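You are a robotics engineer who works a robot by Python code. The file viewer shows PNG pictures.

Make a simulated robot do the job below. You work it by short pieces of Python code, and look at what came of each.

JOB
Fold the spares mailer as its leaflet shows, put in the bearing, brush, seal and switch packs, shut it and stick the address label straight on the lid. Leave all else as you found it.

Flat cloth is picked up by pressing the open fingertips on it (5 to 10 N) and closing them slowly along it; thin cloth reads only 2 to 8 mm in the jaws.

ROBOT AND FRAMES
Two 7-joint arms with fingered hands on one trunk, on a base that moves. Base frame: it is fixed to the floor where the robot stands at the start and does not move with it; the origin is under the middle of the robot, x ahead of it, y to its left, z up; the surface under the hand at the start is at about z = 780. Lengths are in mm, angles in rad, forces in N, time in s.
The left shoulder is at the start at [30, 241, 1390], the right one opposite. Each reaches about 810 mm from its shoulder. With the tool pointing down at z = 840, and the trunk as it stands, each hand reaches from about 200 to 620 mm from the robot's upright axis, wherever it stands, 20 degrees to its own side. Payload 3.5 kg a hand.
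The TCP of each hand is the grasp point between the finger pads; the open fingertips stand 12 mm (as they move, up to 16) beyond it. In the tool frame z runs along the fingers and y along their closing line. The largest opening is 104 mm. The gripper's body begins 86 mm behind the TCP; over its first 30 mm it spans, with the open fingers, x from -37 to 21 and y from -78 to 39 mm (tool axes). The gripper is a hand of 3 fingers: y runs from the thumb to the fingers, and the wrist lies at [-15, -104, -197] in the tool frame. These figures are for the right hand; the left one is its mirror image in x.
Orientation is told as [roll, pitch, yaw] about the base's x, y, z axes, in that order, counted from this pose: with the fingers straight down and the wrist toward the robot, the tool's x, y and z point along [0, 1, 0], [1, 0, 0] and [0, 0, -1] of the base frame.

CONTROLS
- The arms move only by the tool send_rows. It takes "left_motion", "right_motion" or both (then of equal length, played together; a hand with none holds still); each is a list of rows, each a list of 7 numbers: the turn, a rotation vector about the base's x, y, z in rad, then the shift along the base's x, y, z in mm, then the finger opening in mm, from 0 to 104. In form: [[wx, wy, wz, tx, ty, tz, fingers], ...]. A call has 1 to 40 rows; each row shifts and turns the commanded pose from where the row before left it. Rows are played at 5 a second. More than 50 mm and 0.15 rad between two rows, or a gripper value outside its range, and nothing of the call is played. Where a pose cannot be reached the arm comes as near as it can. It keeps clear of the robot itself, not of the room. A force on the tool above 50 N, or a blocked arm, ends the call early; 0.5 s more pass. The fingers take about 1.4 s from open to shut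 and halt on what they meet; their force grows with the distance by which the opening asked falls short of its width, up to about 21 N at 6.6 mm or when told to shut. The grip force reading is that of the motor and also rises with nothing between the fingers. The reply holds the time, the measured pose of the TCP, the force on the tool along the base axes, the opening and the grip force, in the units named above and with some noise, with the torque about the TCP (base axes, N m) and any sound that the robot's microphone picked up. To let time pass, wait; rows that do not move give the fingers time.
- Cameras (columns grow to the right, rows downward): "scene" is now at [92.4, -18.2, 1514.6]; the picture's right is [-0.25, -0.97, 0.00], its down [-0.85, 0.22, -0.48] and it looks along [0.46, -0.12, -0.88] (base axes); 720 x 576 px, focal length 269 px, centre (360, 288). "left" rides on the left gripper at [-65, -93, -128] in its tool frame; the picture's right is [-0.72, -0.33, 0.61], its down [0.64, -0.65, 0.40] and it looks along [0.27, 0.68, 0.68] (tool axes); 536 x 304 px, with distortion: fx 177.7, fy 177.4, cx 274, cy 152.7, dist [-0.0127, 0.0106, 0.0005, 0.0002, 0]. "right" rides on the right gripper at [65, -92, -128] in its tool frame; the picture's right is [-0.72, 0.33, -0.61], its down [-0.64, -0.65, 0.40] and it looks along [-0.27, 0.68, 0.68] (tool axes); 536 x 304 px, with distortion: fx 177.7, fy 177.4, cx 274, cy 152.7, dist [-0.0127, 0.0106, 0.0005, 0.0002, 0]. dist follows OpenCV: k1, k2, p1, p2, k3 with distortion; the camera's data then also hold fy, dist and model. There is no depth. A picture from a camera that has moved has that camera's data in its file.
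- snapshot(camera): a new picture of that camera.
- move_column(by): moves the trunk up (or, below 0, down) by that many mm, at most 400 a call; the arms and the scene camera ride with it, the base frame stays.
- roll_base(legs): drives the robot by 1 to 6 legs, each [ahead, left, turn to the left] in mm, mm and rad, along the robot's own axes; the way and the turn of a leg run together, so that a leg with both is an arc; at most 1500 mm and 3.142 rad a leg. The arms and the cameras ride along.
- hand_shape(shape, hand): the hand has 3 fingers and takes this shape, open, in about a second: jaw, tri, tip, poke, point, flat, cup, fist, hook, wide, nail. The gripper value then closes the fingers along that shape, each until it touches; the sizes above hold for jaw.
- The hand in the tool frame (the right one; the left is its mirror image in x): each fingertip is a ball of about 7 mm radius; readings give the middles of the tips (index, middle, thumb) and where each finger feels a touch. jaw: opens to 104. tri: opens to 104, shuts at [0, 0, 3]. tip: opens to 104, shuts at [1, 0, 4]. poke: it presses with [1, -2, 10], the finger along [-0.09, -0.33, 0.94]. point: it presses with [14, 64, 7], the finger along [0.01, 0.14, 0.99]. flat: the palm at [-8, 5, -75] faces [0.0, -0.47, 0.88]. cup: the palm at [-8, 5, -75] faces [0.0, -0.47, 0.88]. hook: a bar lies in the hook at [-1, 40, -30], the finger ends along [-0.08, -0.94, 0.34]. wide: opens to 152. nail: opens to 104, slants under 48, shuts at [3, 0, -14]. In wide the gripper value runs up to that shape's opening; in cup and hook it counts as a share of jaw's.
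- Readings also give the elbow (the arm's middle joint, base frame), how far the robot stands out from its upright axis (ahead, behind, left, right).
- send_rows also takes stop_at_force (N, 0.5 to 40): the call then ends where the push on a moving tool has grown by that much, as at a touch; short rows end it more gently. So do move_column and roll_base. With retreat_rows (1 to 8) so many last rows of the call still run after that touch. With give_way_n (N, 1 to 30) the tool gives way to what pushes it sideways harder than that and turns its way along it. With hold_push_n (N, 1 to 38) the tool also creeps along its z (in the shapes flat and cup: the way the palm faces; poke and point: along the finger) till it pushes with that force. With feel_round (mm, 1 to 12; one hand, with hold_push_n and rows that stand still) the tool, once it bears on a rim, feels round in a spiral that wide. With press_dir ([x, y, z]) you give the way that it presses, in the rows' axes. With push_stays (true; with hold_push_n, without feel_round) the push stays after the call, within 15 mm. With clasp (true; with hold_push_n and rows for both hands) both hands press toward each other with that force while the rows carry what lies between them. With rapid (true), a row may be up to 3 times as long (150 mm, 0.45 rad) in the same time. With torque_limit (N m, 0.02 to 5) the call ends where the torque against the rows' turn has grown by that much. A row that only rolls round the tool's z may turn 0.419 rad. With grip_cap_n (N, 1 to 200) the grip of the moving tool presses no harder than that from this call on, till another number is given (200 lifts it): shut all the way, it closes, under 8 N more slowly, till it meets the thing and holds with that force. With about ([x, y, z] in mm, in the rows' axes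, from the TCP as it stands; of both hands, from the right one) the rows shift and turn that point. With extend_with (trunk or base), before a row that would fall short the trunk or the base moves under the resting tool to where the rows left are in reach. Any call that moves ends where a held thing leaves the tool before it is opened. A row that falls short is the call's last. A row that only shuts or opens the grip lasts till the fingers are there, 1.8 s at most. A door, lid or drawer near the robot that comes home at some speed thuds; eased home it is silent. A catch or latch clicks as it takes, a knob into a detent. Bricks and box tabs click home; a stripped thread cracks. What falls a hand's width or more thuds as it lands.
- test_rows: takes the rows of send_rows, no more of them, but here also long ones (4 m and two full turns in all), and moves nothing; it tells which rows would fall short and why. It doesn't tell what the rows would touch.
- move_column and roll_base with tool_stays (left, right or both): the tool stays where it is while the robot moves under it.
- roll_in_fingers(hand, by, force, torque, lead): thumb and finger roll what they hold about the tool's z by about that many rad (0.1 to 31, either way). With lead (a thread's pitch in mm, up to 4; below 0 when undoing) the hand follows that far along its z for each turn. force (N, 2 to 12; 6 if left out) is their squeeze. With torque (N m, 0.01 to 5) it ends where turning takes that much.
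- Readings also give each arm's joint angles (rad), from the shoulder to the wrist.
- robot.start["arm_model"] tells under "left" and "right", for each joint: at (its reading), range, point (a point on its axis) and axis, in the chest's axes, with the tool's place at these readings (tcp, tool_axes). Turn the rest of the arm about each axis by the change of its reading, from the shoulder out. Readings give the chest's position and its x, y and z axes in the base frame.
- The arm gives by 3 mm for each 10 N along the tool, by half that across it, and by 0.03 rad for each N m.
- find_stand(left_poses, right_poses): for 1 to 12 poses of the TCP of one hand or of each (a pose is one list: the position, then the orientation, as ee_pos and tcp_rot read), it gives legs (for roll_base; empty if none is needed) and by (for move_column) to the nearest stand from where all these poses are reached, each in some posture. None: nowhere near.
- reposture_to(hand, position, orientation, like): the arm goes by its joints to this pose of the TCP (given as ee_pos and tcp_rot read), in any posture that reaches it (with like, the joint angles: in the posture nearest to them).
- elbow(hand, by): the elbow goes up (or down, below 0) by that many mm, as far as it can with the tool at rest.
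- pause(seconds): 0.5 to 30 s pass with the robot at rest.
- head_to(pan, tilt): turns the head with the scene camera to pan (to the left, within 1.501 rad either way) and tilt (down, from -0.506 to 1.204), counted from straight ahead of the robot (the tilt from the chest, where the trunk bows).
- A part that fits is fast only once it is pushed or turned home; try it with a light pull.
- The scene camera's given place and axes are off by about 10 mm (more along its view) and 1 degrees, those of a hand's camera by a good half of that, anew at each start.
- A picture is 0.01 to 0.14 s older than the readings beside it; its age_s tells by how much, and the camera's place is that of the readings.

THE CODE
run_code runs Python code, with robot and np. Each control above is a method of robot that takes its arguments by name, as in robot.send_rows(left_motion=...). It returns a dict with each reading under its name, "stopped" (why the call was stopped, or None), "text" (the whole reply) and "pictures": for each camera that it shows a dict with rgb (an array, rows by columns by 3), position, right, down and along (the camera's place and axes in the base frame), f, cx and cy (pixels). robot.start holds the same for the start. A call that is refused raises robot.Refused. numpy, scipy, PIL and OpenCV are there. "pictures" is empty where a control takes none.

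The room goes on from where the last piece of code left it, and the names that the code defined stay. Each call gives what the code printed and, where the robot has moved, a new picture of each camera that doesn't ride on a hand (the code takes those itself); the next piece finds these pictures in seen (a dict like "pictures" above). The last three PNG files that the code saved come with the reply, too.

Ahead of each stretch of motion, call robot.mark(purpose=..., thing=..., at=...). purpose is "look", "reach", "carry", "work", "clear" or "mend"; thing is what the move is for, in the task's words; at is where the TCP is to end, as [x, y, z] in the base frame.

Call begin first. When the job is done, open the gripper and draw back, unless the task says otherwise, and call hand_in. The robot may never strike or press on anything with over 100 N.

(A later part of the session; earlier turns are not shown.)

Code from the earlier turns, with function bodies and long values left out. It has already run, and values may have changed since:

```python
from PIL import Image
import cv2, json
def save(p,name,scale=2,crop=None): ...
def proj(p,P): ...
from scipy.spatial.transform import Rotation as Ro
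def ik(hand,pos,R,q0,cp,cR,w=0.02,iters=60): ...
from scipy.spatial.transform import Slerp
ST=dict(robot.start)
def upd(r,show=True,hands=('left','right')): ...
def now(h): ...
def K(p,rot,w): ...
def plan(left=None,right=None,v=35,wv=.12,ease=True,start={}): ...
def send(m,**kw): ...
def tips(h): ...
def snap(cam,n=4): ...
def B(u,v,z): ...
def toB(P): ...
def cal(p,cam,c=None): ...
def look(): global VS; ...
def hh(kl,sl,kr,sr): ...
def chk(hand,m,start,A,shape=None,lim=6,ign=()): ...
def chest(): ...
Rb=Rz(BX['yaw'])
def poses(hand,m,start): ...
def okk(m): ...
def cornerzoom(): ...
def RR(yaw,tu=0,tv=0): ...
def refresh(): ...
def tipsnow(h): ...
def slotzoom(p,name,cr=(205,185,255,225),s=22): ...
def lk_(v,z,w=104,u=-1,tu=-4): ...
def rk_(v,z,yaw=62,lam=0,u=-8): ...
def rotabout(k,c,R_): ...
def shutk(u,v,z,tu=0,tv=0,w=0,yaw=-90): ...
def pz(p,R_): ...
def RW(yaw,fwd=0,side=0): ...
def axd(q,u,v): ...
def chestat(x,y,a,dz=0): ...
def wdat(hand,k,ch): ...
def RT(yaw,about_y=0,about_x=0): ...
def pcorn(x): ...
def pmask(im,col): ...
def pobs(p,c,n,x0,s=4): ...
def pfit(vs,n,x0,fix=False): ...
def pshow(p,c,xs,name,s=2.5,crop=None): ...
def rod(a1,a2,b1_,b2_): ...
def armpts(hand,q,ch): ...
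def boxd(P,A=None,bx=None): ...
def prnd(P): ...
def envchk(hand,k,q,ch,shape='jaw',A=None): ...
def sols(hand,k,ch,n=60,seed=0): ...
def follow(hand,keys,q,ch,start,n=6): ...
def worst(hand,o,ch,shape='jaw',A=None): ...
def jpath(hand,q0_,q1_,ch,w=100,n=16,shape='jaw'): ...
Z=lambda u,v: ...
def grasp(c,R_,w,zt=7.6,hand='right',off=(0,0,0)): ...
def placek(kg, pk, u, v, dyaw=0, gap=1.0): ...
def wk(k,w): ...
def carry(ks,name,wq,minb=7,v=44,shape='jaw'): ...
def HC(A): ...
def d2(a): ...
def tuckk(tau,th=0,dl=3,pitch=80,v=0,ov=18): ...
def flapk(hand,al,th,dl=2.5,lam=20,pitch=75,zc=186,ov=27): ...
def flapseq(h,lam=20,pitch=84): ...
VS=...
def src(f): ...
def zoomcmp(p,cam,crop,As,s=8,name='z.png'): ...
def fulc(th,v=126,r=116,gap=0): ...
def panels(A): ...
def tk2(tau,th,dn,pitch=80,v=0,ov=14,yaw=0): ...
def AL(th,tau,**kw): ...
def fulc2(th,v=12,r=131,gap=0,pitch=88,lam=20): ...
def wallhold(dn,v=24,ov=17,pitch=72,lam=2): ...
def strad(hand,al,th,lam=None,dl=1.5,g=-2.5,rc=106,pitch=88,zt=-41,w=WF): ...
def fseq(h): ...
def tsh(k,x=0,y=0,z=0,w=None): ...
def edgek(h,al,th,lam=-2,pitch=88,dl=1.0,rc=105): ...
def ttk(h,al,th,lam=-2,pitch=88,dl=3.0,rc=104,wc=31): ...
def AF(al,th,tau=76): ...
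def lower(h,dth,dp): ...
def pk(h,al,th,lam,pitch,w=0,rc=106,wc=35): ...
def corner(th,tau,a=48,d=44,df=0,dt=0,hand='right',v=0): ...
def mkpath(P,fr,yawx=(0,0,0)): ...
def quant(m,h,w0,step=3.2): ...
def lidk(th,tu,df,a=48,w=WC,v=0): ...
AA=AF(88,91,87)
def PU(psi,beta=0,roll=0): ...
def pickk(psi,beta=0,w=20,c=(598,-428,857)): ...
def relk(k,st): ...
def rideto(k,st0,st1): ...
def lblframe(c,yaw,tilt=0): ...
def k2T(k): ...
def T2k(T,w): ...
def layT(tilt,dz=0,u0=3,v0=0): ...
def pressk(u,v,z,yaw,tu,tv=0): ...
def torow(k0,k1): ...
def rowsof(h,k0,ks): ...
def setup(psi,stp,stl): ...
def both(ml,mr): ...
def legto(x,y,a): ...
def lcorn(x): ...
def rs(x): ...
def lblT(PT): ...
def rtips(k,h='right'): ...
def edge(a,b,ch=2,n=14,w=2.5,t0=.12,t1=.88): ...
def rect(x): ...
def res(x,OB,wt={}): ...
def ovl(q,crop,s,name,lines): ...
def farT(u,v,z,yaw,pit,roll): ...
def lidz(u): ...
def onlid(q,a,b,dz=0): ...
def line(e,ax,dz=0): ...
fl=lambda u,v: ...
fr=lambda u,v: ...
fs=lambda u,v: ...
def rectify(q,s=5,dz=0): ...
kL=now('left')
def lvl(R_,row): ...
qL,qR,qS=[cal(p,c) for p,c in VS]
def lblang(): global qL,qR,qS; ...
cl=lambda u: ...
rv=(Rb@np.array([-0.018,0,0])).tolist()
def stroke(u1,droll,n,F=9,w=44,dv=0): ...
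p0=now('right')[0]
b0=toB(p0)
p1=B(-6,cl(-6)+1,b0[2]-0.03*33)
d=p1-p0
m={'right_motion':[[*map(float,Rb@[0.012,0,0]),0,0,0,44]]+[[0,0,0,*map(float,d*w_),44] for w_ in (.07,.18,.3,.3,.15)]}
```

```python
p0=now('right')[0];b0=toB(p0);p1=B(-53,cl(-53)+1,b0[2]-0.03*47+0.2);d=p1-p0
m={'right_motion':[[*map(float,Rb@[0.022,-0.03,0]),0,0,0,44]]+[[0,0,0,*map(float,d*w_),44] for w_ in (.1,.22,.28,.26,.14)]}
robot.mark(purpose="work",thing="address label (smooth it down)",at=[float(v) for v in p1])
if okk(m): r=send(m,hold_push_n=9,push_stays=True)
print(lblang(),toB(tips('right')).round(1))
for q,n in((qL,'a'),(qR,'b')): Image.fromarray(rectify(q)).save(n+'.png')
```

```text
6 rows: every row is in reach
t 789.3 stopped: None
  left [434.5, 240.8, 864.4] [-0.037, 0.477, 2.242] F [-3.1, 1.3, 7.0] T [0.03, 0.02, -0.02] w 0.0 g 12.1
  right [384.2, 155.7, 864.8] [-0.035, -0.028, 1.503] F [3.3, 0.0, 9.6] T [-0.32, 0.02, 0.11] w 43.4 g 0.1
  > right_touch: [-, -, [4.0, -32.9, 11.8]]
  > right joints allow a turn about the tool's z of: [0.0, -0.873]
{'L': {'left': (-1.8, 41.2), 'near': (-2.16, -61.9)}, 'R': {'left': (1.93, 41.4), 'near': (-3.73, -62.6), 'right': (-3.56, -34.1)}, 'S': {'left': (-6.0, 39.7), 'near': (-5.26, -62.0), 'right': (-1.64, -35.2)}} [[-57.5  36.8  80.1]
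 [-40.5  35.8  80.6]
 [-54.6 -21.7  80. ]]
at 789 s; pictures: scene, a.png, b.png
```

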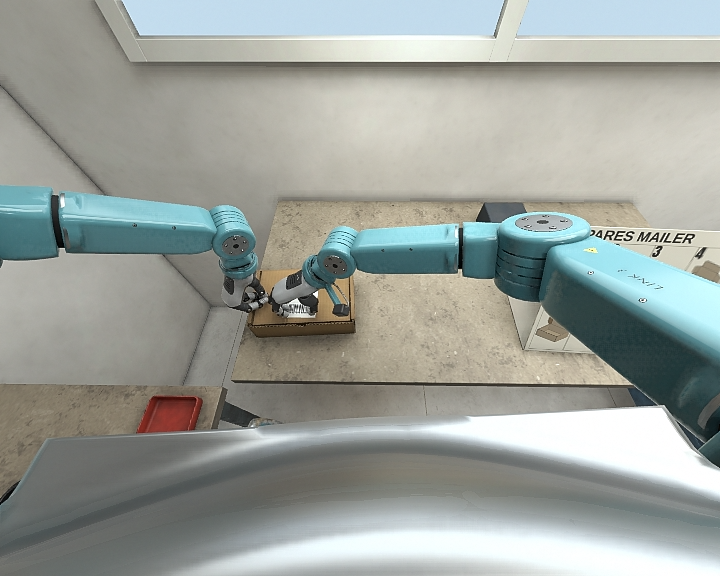

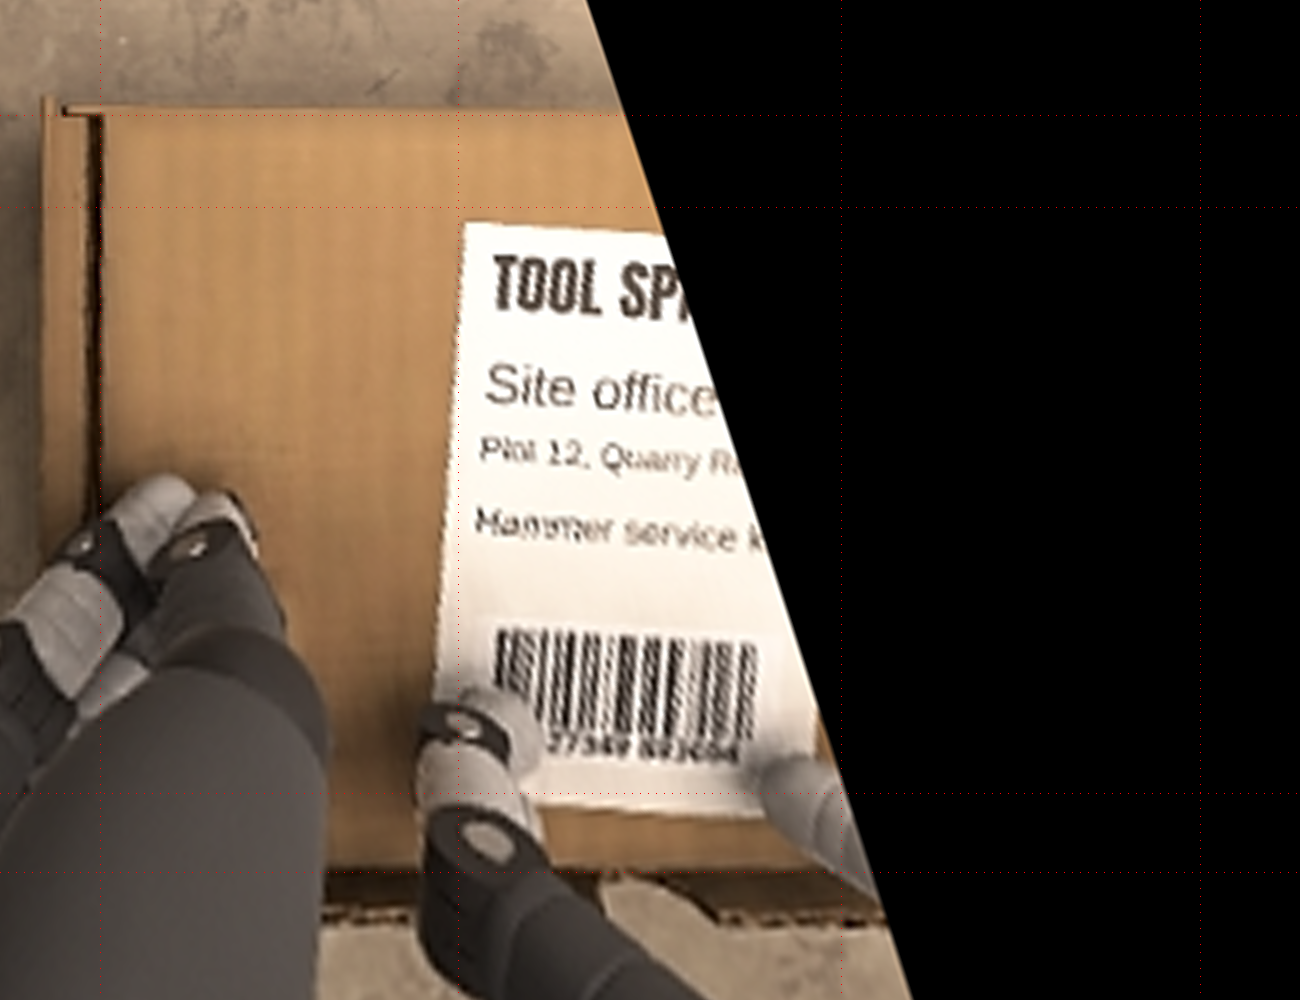

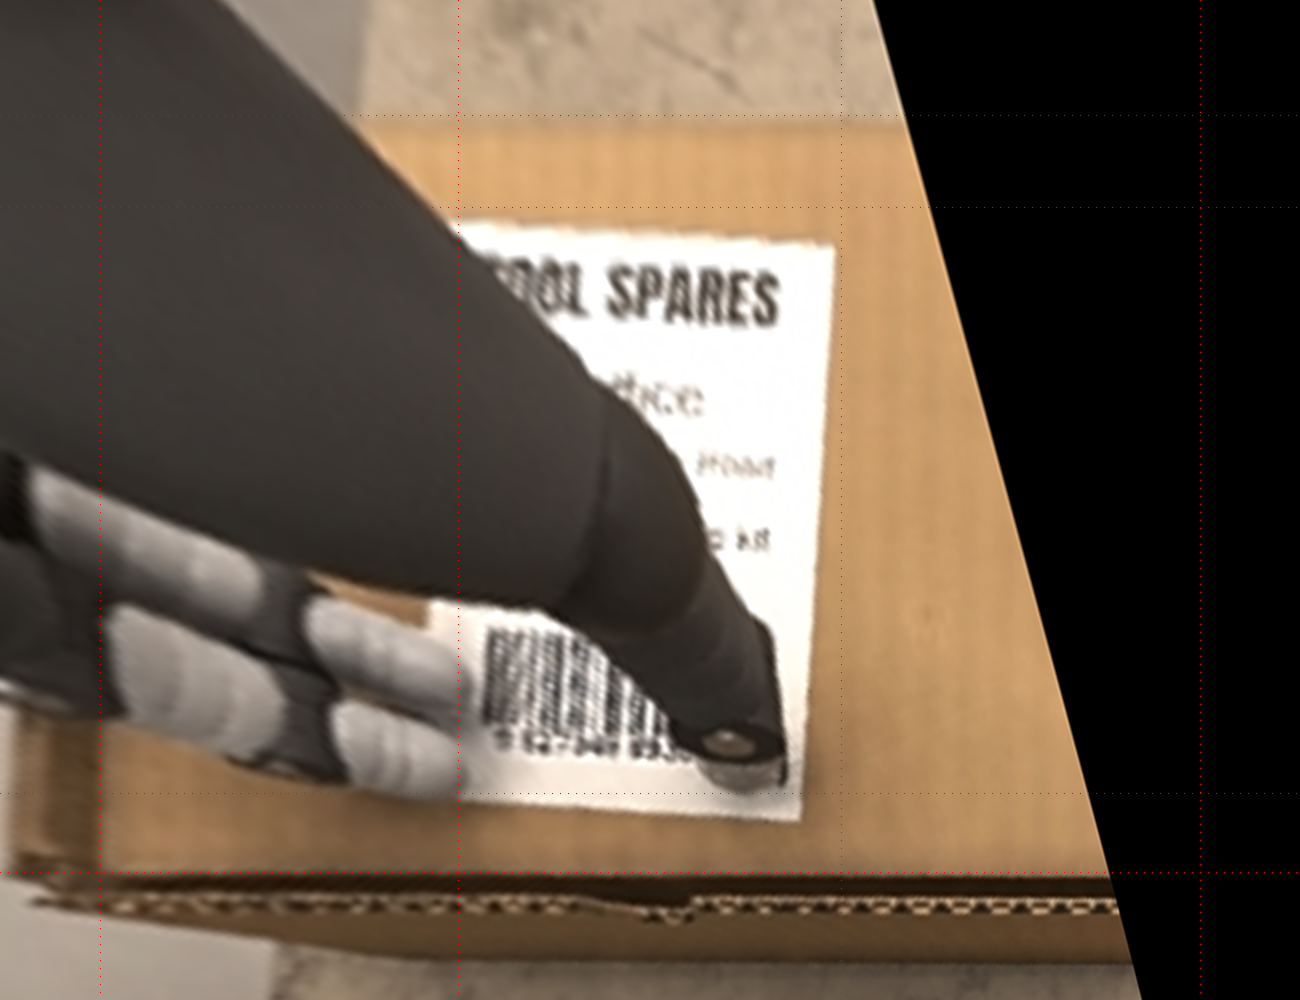

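```python
p0=now('right')[0];b0=toB(p0);p1=B(35,-56,b0[2]+0.03*88+1);d=p1-p0
m={'right_motion':[[*map(float,Rb@[-0.04,0,0]),0,0,0.3,44],[*map(float,Rb@[-0.035,0,0]),0,0,1.0,44],[0,0,0,0,0,0,44]]+[[0,0,0,*map(float,d*w_),44] for w_ in np.array([.4,.8,1,1,1,1,1,1,.8,.4])/8.4]}
robot.mark(purpose="work",thing="address label (smooth it down)",at=[float(v) for v in p1])
if okk(m): r=send(m,hold_push_n=7)
print(lblang(),toB(tips('right')).round(1))
for q,n in((qL,'a'),(qR,'b')): Image.fromarray(rectify(q)).save(n+'.png')
```

```text
13 rows: every row is in reach
t 792.4 stopped: None
  left [434.5, 240.8, 864.2] [-0.039, 0.481, 2.243] F [-2.4, 0.8, 7.5] T [0.04, 0.0, 0.0] w 0.0 g 12.1
  right [467.5, 91.6, 869.3] [-0.029, 0.032, 1.503] F [-3.2, 0.5, 8.8] T [0.26, 0.07, 0.05] w 42.2 g 0.1
  > right_touch: [[9.6, 31.3, 11.9], [-6.7, 28.0, 11.7], -]
  > right joints allow a turn about the tool's z of: [0.175, -0.349]
{'L': {'left': (-3.81, 41.0), 'near': (-3.58, -61.6)}, 'R': {'left': (-3.49, 41.8), 'near': (-3.64, -62.1), 'right': (-3.34, -34.4)}, 'S': {'left': (-3.76, 43.5), 'near': (-4.65, -61.6), 'right': (-3.82, -33.2)}} [[ 25.3 -25.2  81.6]
 [ 44.2 -26.7  83.3]
 [ 30.2 -85.   85.7]]
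at 792 s; pictures: scene, a.png, b.png
```

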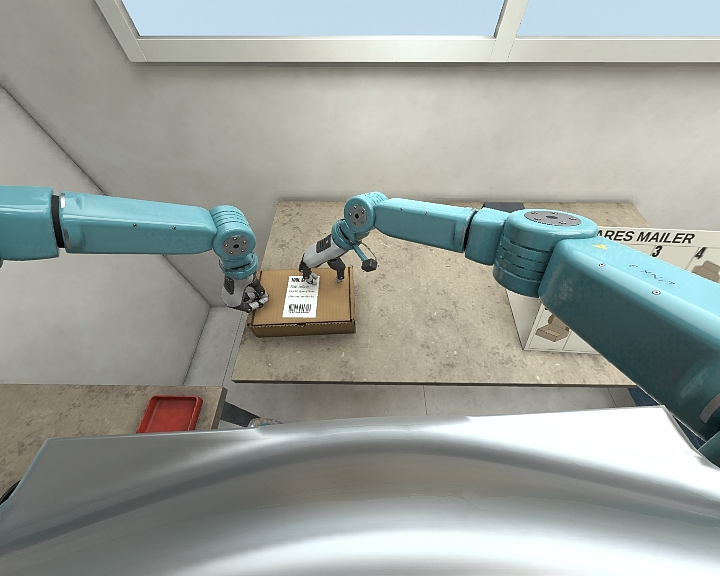

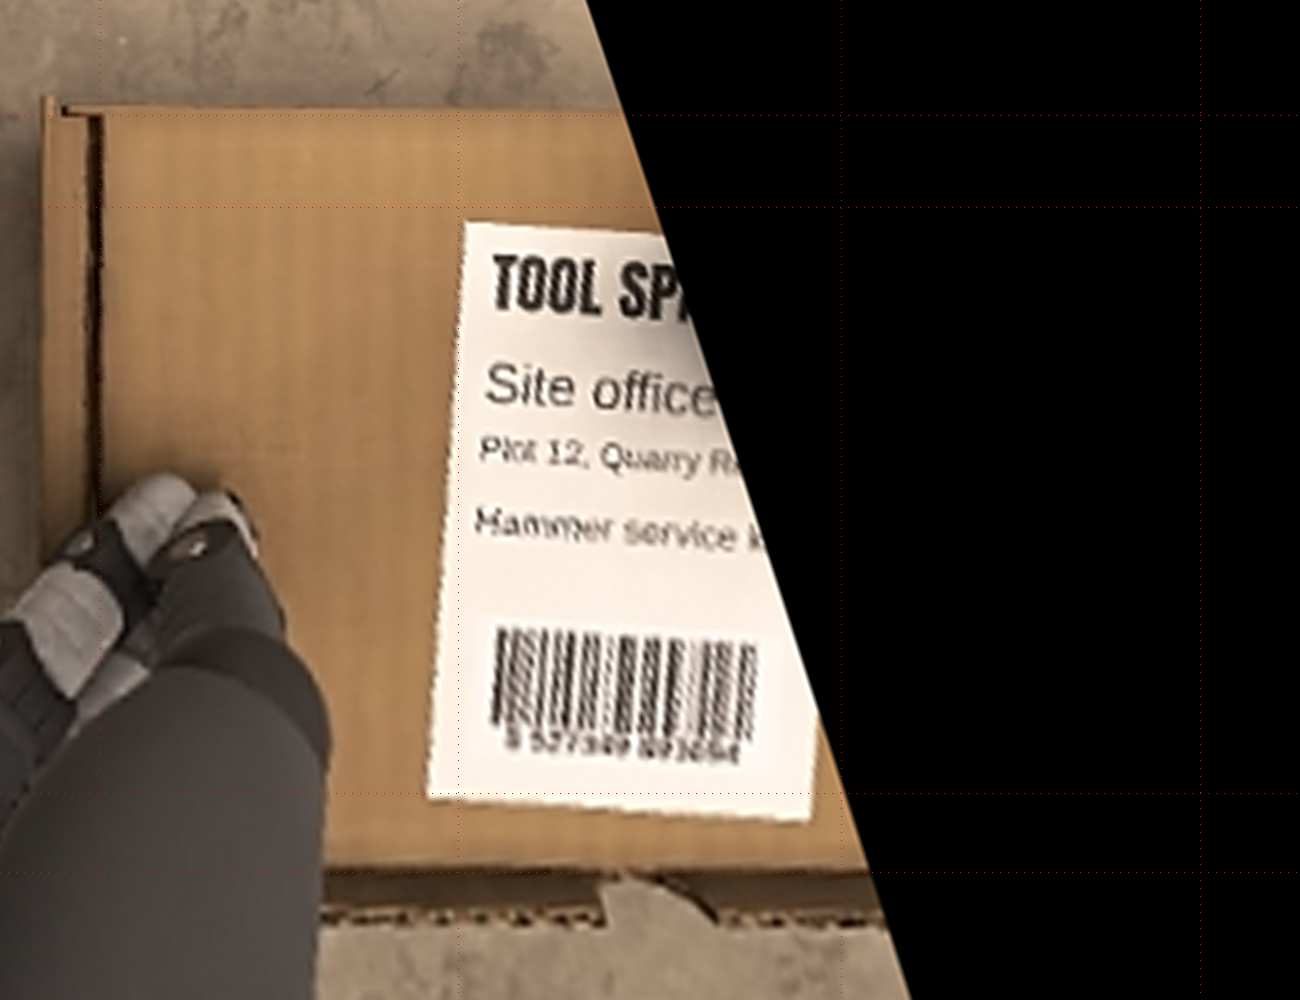

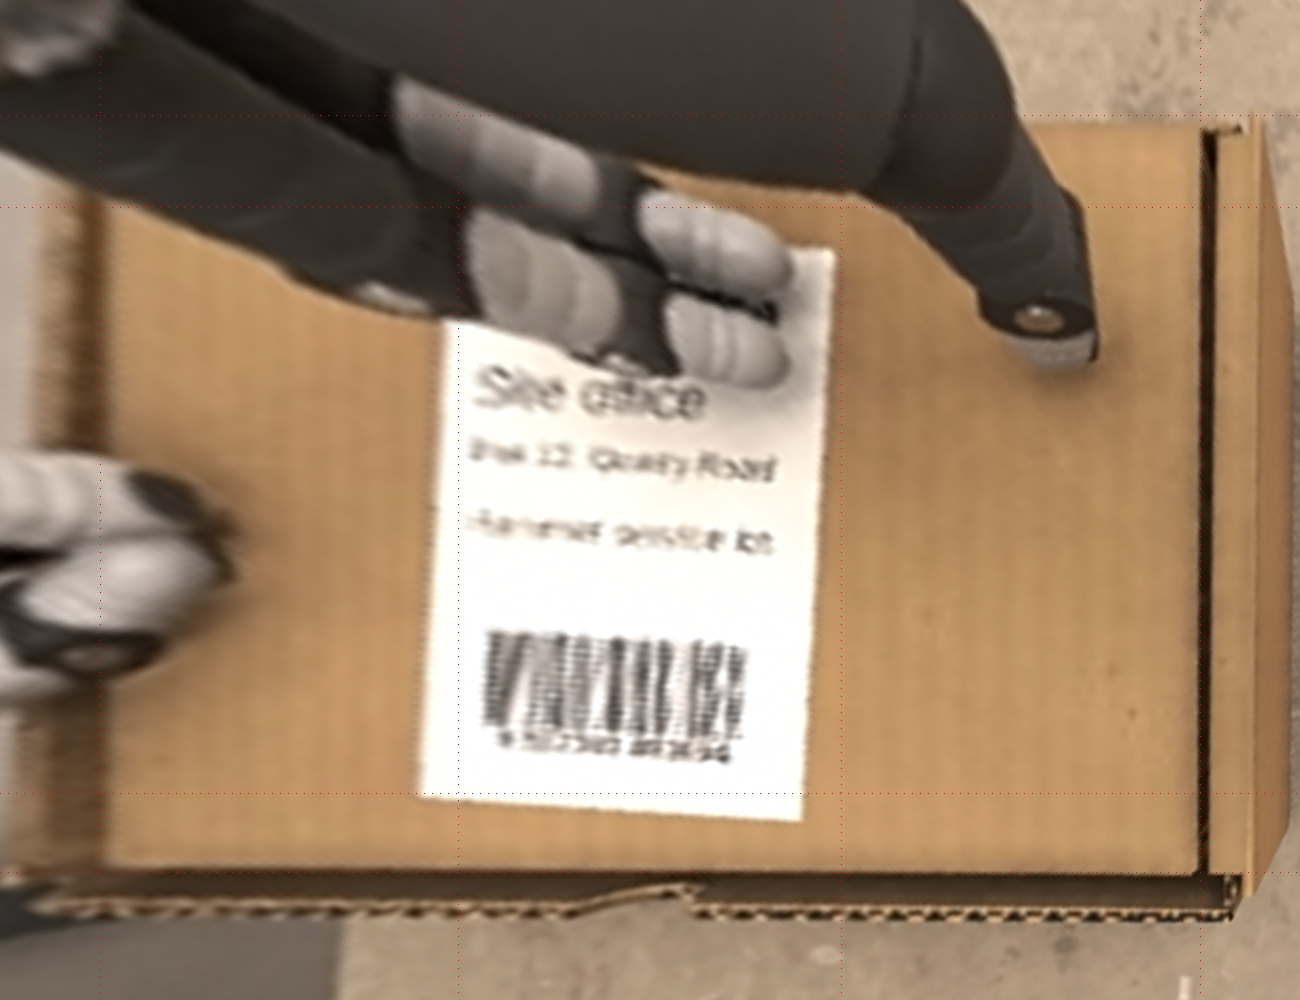

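```python
kl0=now('left');kr0=now('right');print(ST['left_elbow'],ST['right_elbow'])
Rl=Slerp([0,1],Ro.from_matrix([kl0[1],kL[1]]))(.5).as_matrix()
L_=[K(kl0[0]+[0,0,14],kl0[1],10),K(kl0[0]+[-25,0,60],kl0[1],50),K(B(-110,100,205),Rl,104)]
R__=[K(kr0[0]+[0,0,14],kr0[1],52),K(kr0[0]+[-20,-25,60],kr0[1],75),K(B(-80,-185,205),RR(55,0,-15),104)]
m=plan(left=L_,right=R__,v=24,wv=.12)
print(okk(m));chk('left',m,kl0,AA,'jaw',lim=12);chk('right',m,kr0,AA,'jaw',lim=12)
print([hh(a,'jaw',b,'jaw') for a,b in zip(poses('left',m,kl0),poses('right',m,kr0))])
print(np.round(m['left_motion'],2)[:4],np.round(m['right_motion'],2)[:4])
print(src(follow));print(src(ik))
```

```text
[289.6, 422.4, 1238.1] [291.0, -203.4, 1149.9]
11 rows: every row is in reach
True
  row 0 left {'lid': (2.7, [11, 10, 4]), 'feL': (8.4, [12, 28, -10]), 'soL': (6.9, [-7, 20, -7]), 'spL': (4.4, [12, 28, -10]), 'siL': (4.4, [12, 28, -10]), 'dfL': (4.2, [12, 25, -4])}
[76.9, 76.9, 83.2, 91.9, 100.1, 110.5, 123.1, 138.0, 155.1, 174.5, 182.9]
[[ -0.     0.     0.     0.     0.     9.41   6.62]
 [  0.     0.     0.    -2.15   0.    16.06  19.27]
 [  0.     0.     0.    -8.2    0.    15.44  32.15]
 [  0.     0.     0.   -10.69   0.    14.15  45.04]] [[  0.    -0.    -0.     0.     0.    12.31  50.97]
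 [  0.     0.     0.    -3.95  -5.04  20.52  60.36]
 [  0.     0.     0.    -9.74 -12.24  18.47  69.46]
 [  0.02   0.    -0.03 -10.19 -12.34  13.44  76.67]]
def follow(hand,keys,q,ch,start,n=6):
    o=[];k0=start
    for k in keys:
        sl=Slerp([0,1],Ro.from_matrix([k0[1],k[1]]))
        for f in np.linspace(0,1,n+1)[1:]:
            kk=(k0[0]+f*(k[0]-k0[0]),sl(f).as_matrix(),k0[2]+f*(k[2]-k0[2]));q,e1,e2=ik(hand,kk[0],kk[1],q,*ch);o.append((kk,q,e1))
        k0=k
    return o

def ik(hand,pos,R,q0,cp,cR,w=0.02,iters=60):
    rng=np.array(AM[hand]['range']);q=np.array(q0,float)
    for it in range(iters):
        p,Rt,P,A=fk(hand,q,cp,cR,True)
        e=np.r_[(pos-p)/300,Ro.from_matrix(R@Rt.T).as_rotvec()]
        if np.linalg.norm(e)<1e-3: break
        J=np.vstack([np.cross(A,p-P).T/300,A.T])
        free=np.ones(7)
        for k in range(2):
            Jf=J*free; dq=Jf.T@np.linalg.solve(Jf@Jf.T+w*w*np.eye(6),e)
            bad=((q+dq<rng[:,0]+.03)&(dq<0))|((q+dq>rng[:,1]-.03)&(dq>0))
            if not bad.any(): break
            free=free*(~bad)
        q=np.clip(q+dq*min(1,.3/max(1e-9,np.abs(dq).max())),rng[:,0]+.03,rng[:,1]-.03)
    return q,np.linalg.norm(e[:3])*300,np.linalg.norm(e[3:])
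at 792 s; pictures: scene
```

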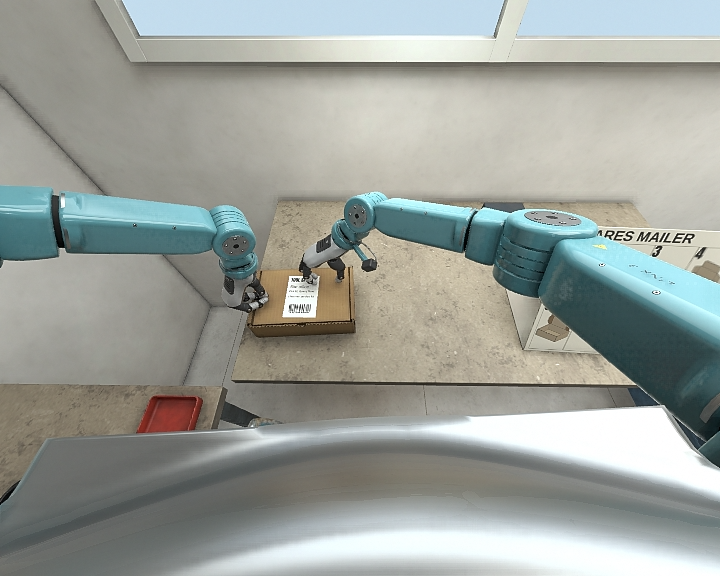

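```python
print({k:v for k,v in ST.items() if 'chest' in k})
cp=np.array([v for k,v in ST.items() if 'chest' in k and np.shape(v)==(3,) and ('pos' in k or 'at' in k)][0],float) if any('chest' in k and np.shape(v)==(3,) and ('pos' in k or 'at' in k) for k,v in ST.items()) else None
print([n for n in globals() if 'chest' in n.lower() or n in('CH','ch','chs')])
```

```text
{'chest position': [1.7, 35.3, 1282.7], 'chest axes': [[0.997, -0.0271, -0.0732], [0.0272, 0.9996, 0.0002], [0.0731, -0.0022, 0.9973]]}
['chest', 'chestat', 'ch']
at 792 s; pictures: none, as the robot has not moved
```

```python
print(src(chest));chn=chest()
for h,ks,k0 in(('left',L_,kl0),('right',R__,kr0)):
    o=follow(h,ks,ST[h+'_joint angles'],chn,k0);print(h,worst(h,o[3:],chn,'jaw',AA))
```

```text
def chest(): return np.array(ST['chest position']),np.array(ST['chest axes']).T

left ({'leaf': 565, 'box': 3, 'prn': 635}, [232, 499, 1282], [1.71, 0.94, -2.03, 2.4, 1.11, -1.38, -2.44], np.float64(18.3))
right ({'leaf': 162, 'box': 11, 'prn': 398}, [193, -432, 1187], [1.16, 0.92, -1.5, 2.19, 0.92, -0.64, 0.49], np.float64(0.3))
at 792 s; pictures: none, as the robot has not moved
```

```python
robot.mark(purpose="clear",thing="spares mailer",at=[float(v) for v in R__[-1][0]])
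r=send(m)
look();qL,qR,qS=[cal(p,c) for p,c in VS]
save(VS[0][0],'a.png',2.5);save(VS[1][0],'b.png',2.5);save(VS[2][0],'c.png',2)
```

```text
t 795.1 stopped: None
  left [330.4, 249.4, 984.6] [-0.29, 0.672, 2.099] F [-0.1, 0.1, -0.1] T [0.01, -0.02, 0.03] w 95.0 g 0.1
  right [354.6, -40.9, 980.6] [0.15, -0.201, 0.92] F [0.5, 0.2, 0.3] T [-0.02, 0.02, 0.01] w 97.3 g 0.1
  > left joints allow a turn about the tool's z of: [0.0, -2.269]
  > right joints allow a turn about the tool's z of: [2.269, -0.175]
at 804 s; pictures: scene, a.png, b.png, c.png
```

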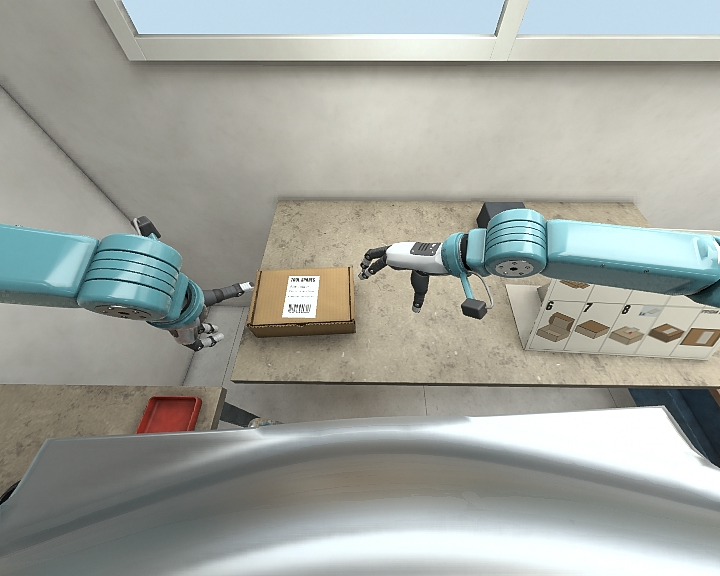

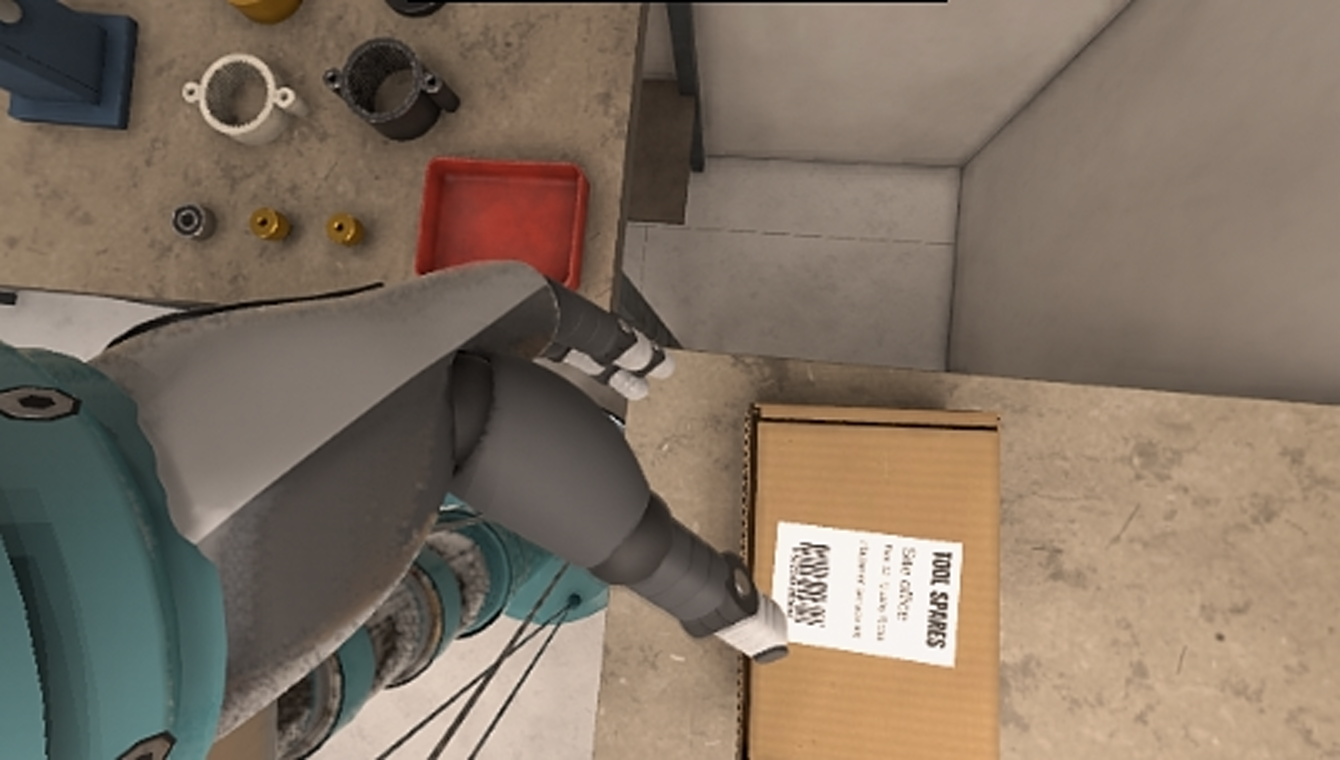

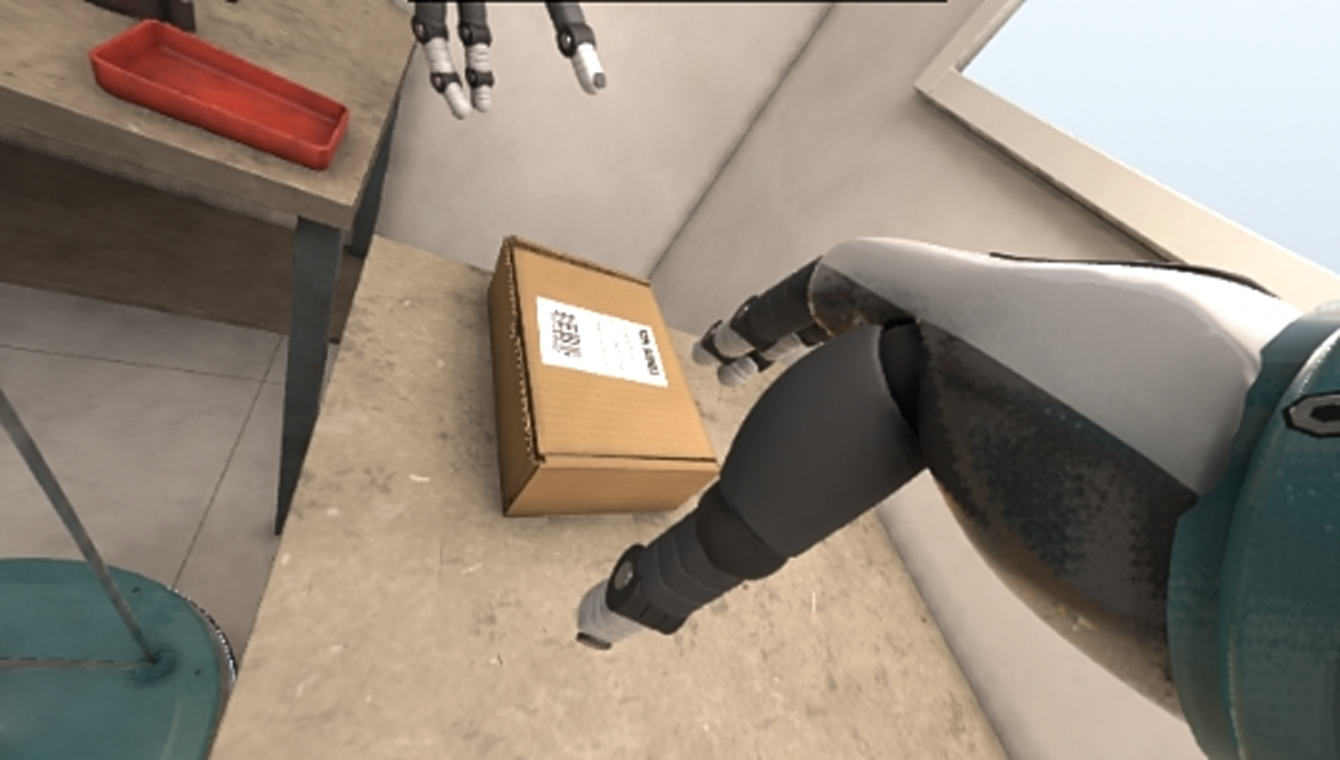

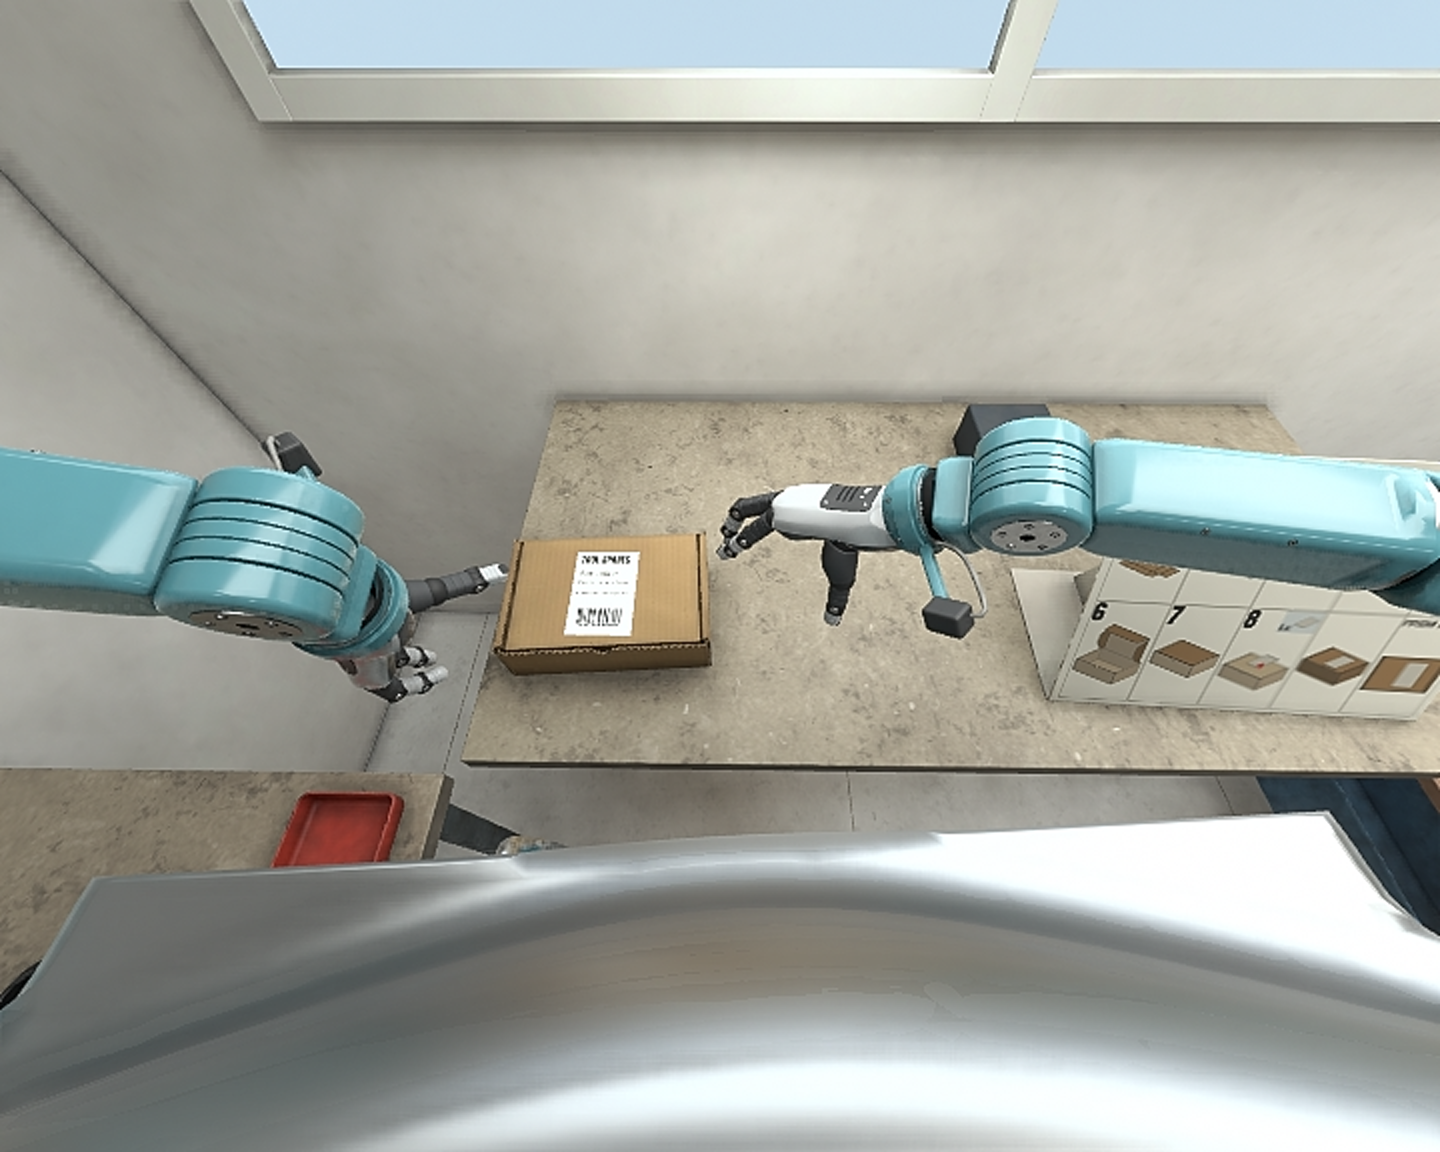

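```python
old=VS
print(lblang())
for (p,c),(p0_,_) in zip(VS,old):
    d=np.abs(p['rgb'].astype(float)-p0_['rgb']).mean(-1);print(c,d.mean().round(2),(cv2.GaussianBlur(d,(0,0),1.5)>18).sum())
def Ed(q,a,b,ax,**kw):
    pa,pb=[proj(q,B(x_[0],x_[1],lidz(x_[0]))) for x_ in(a,b)];return line(edge((q,*pa),(q,*pb),**kw),ax)
for nm,q in(('L',qL),('R',qR),('S',qS)):
    print(nm,'back',Ed(q,(78,100),(77,-100 if q is not qL else -60),'v',w=2.5))
for q,n in((qL,'a'),(qS,'c')): Image.fromarray(rectify(q)).save(n+'.png')
save(VS[1][0],'b.png',9,(185,85,305,215))
r=robot.snapshot(camera='scene');print(r['text'][:600])
```

```text
{'L': {'left': (-3.63, 41.4), 'near': (-5.8, -63.6)}, 'R': {'left': (-3.8, 42.3), 'near': (-3.45, -61.9), 'right': (-3.95, -35.6)}, 'S': {'left': (-3.71, 43.5), 'near': (-4.04, -62.3), 'right': (-4.01, -33.5)}}
left 0.98 8
right 0.63 0
scene 0.45 0
L back (-0.44, 76.8)
R back (-0.05, 79.9)
S back (-1.29, 79.9)
taken
at 816 s; pictures: a.png, c.png, b.png
```

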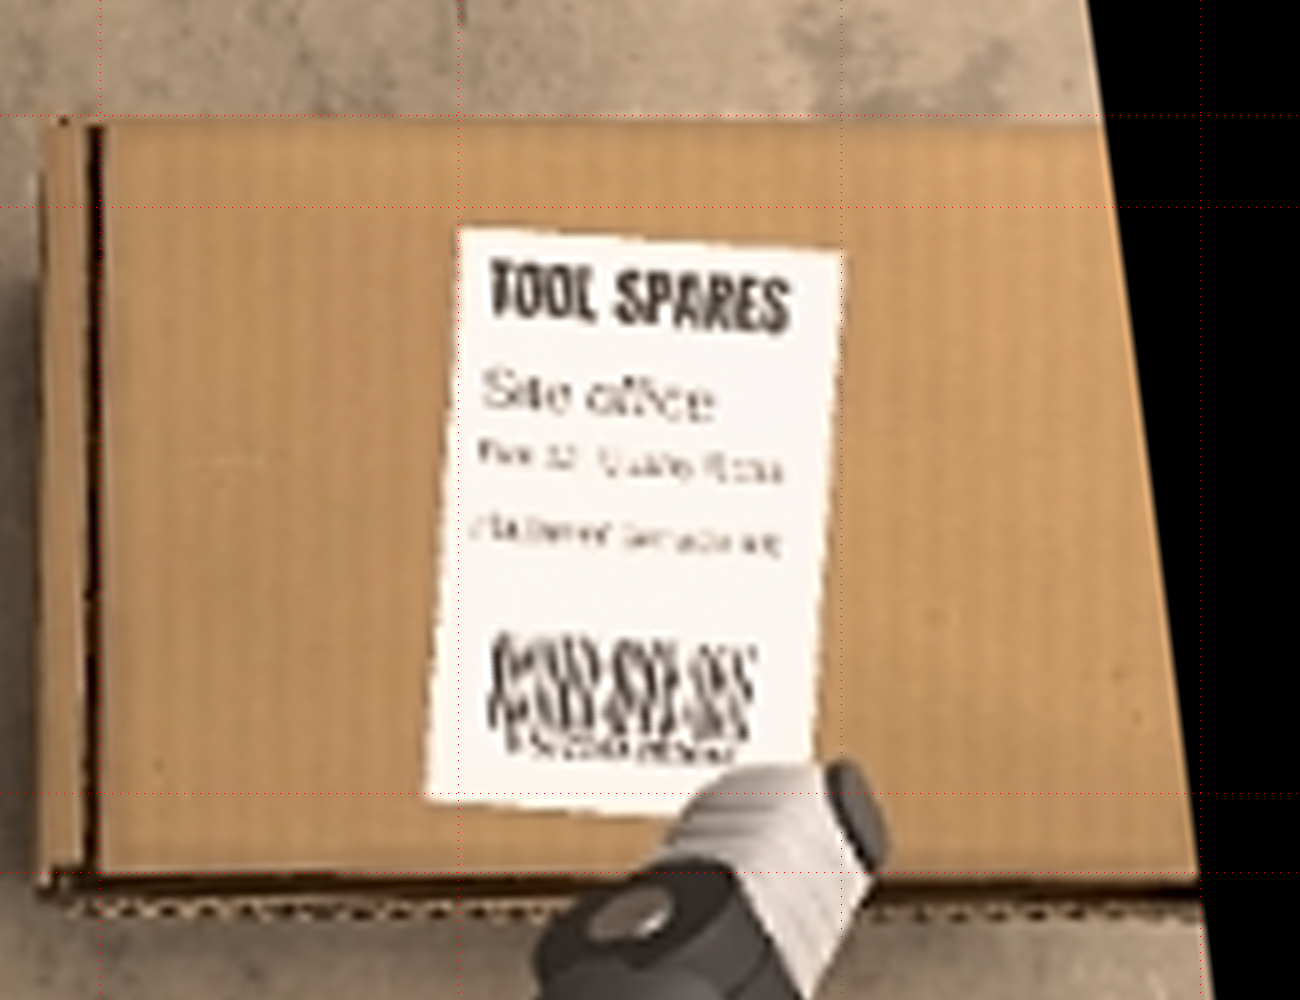

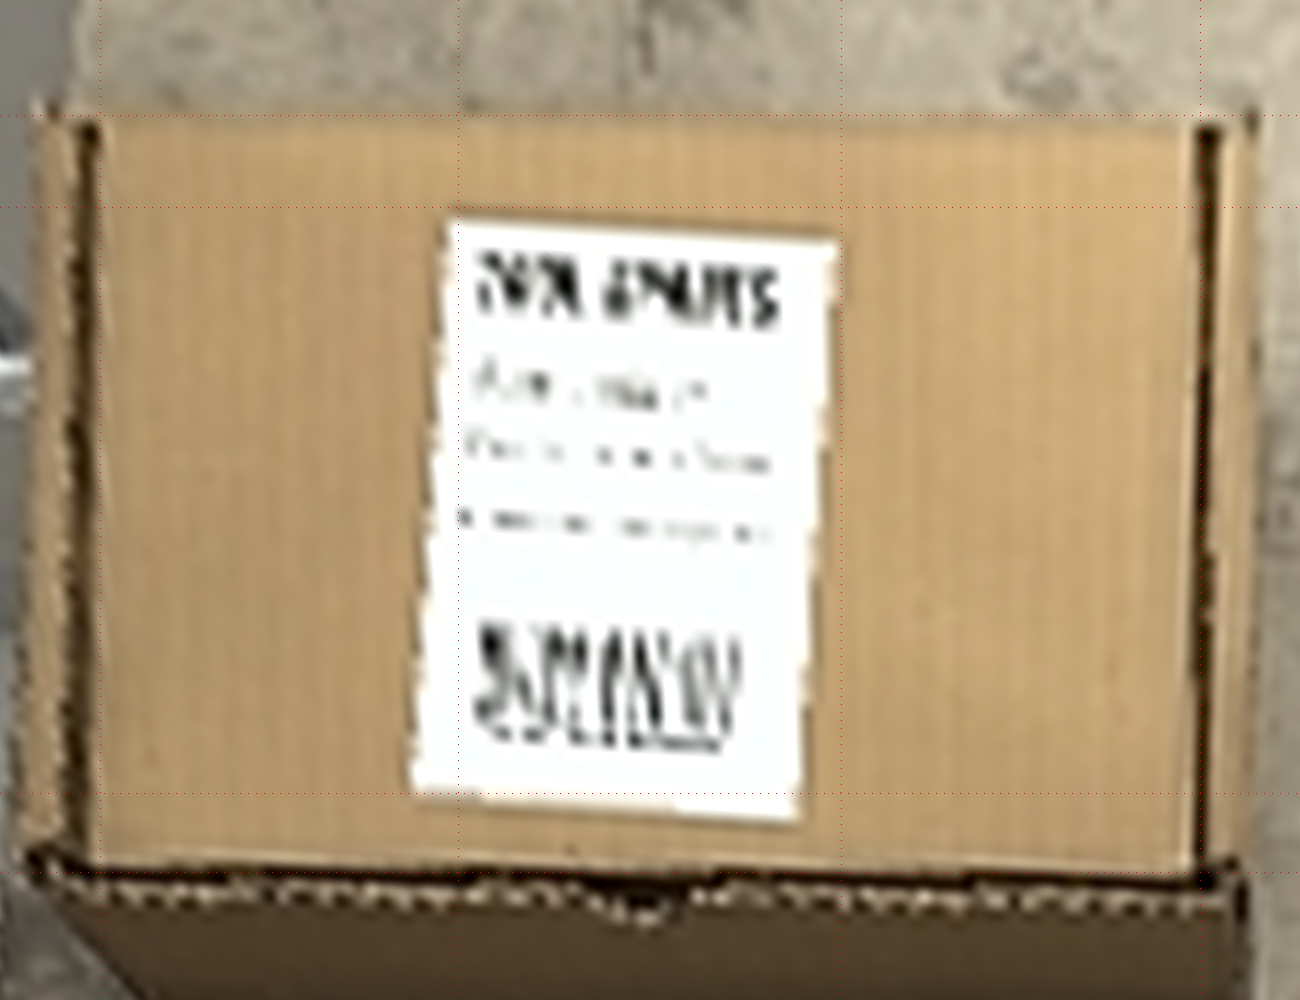

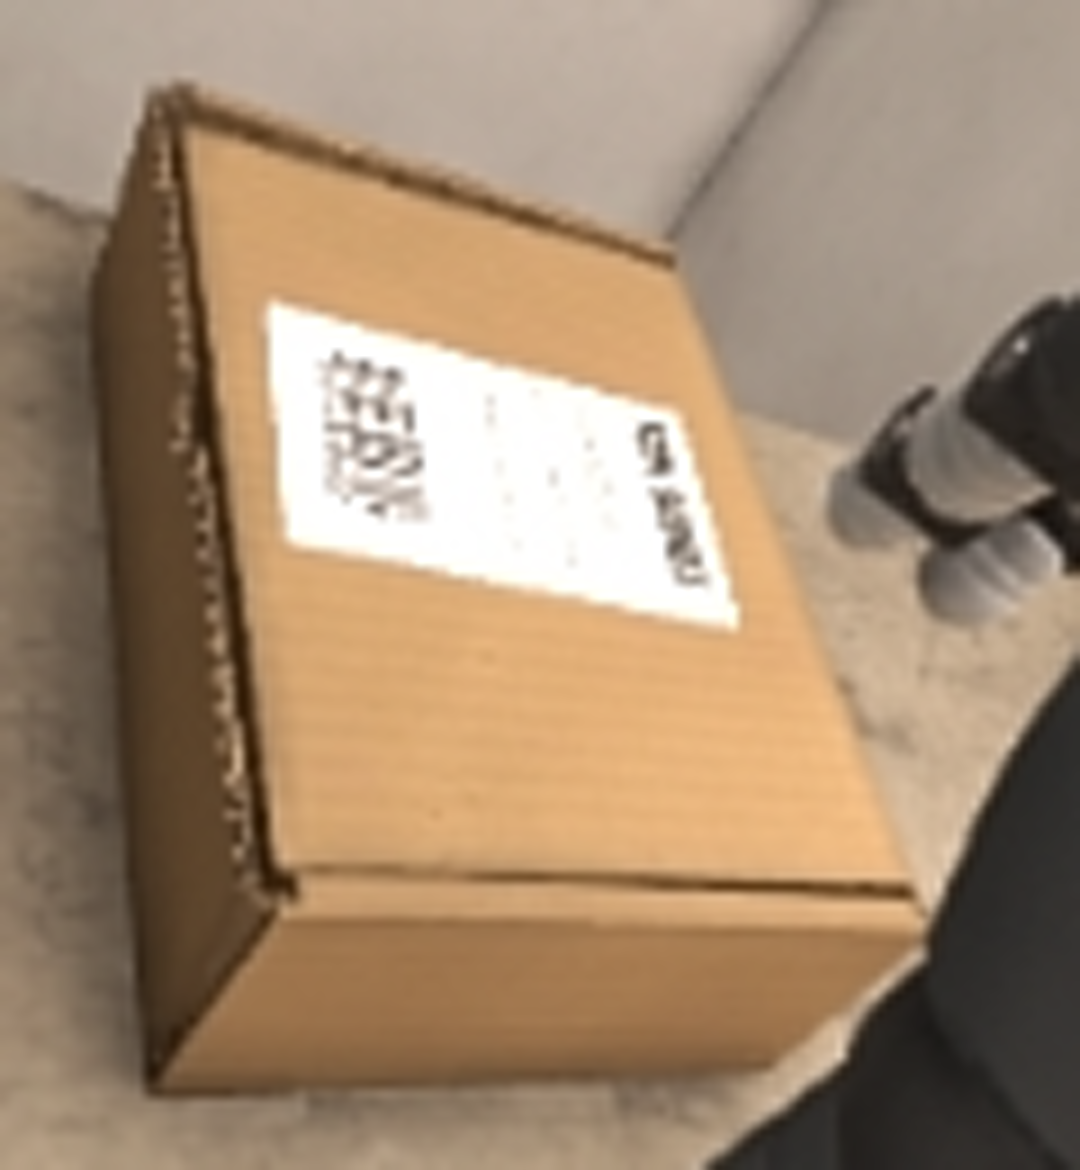

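```python
r=robot.pause(seconds=0.5);print(r['text']);upd(r,False)
a=snap('scene',4);b=snap('scene',4)
d=cv2.GaussianBlur(np.abs(a['rgb'].astype(float)-b['rgb']).mean(-1),(0,0),1.2);print(d.max().round(1),np.unravel_index(d.argmax(),d.shape))
save(b,'a.png',2)
```

```text
time: 818.0
left_ee_pos: [330.7, 249.3, 984.4]
left_tcp_rot: [-0.289, 0.669, 2.098]
left_wrist_force: [0.2, 1.2, 0.3]
left_mean force: [0.08, 0.18, -0.09]
left_torque: [0.0, -0.03, 0.01]
left_width: 103.1
left_grip_force: 0.1
left_shape: jaw
left_fingertips: [[-6.4, 57.4, 3.9], [10.8, 59.4, 4.3], [-0.3, -60.0, 1.7]]
left_joint angles: [1.777, 0.965, -2.115, 2.491, 1.058, -1.37, -2.372]
left_elbow: [229.2, 504.6, 1285.7]
right_ee_pos: [354.8, -41.0, 980.6]
right_tcp_rot: [0.15, -0.2, 0.921]
right_wrist_force: [-0.2, -0.5, 0.3]
right_mean force: [-0.22, -0.35, -0.17]
right_torque: [-0.03, -0.02, 0.04]
right_width: 97.2
right_grip_force: 0.2
right_shape: jaw
right_fingertips: [[5.5, 56.7, 2.2], [-10.4, 58.9, 4.8], [-0.3, -59.7, 1.3]]
right_joint angles: [1.138, 0.916, -1.477, 2.194, 0.927, -0.66, 0.476]
right_elbow: [191.3, -431.9, 1180.2]
trunk travel left (down, up): [-376.0, 378.0]
robot x, y, heading: [-21.5, 34.8, -0.026]
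stands out: [439.0, 240.0, 545.0, 526.0]
chest position: [3.8, 36.3, 1281.3]
chest axes: [[0.9968, -0.0271, -0.0754], [0.0272, 0.9996, 0.0], [0.0754, -0.0021, 0.9972]]
head pan, tilt: [-0.049, 1.002]
8.1 (np.int64(260), np.int64(521))
at 824 s; pictures: scene, a.png
```

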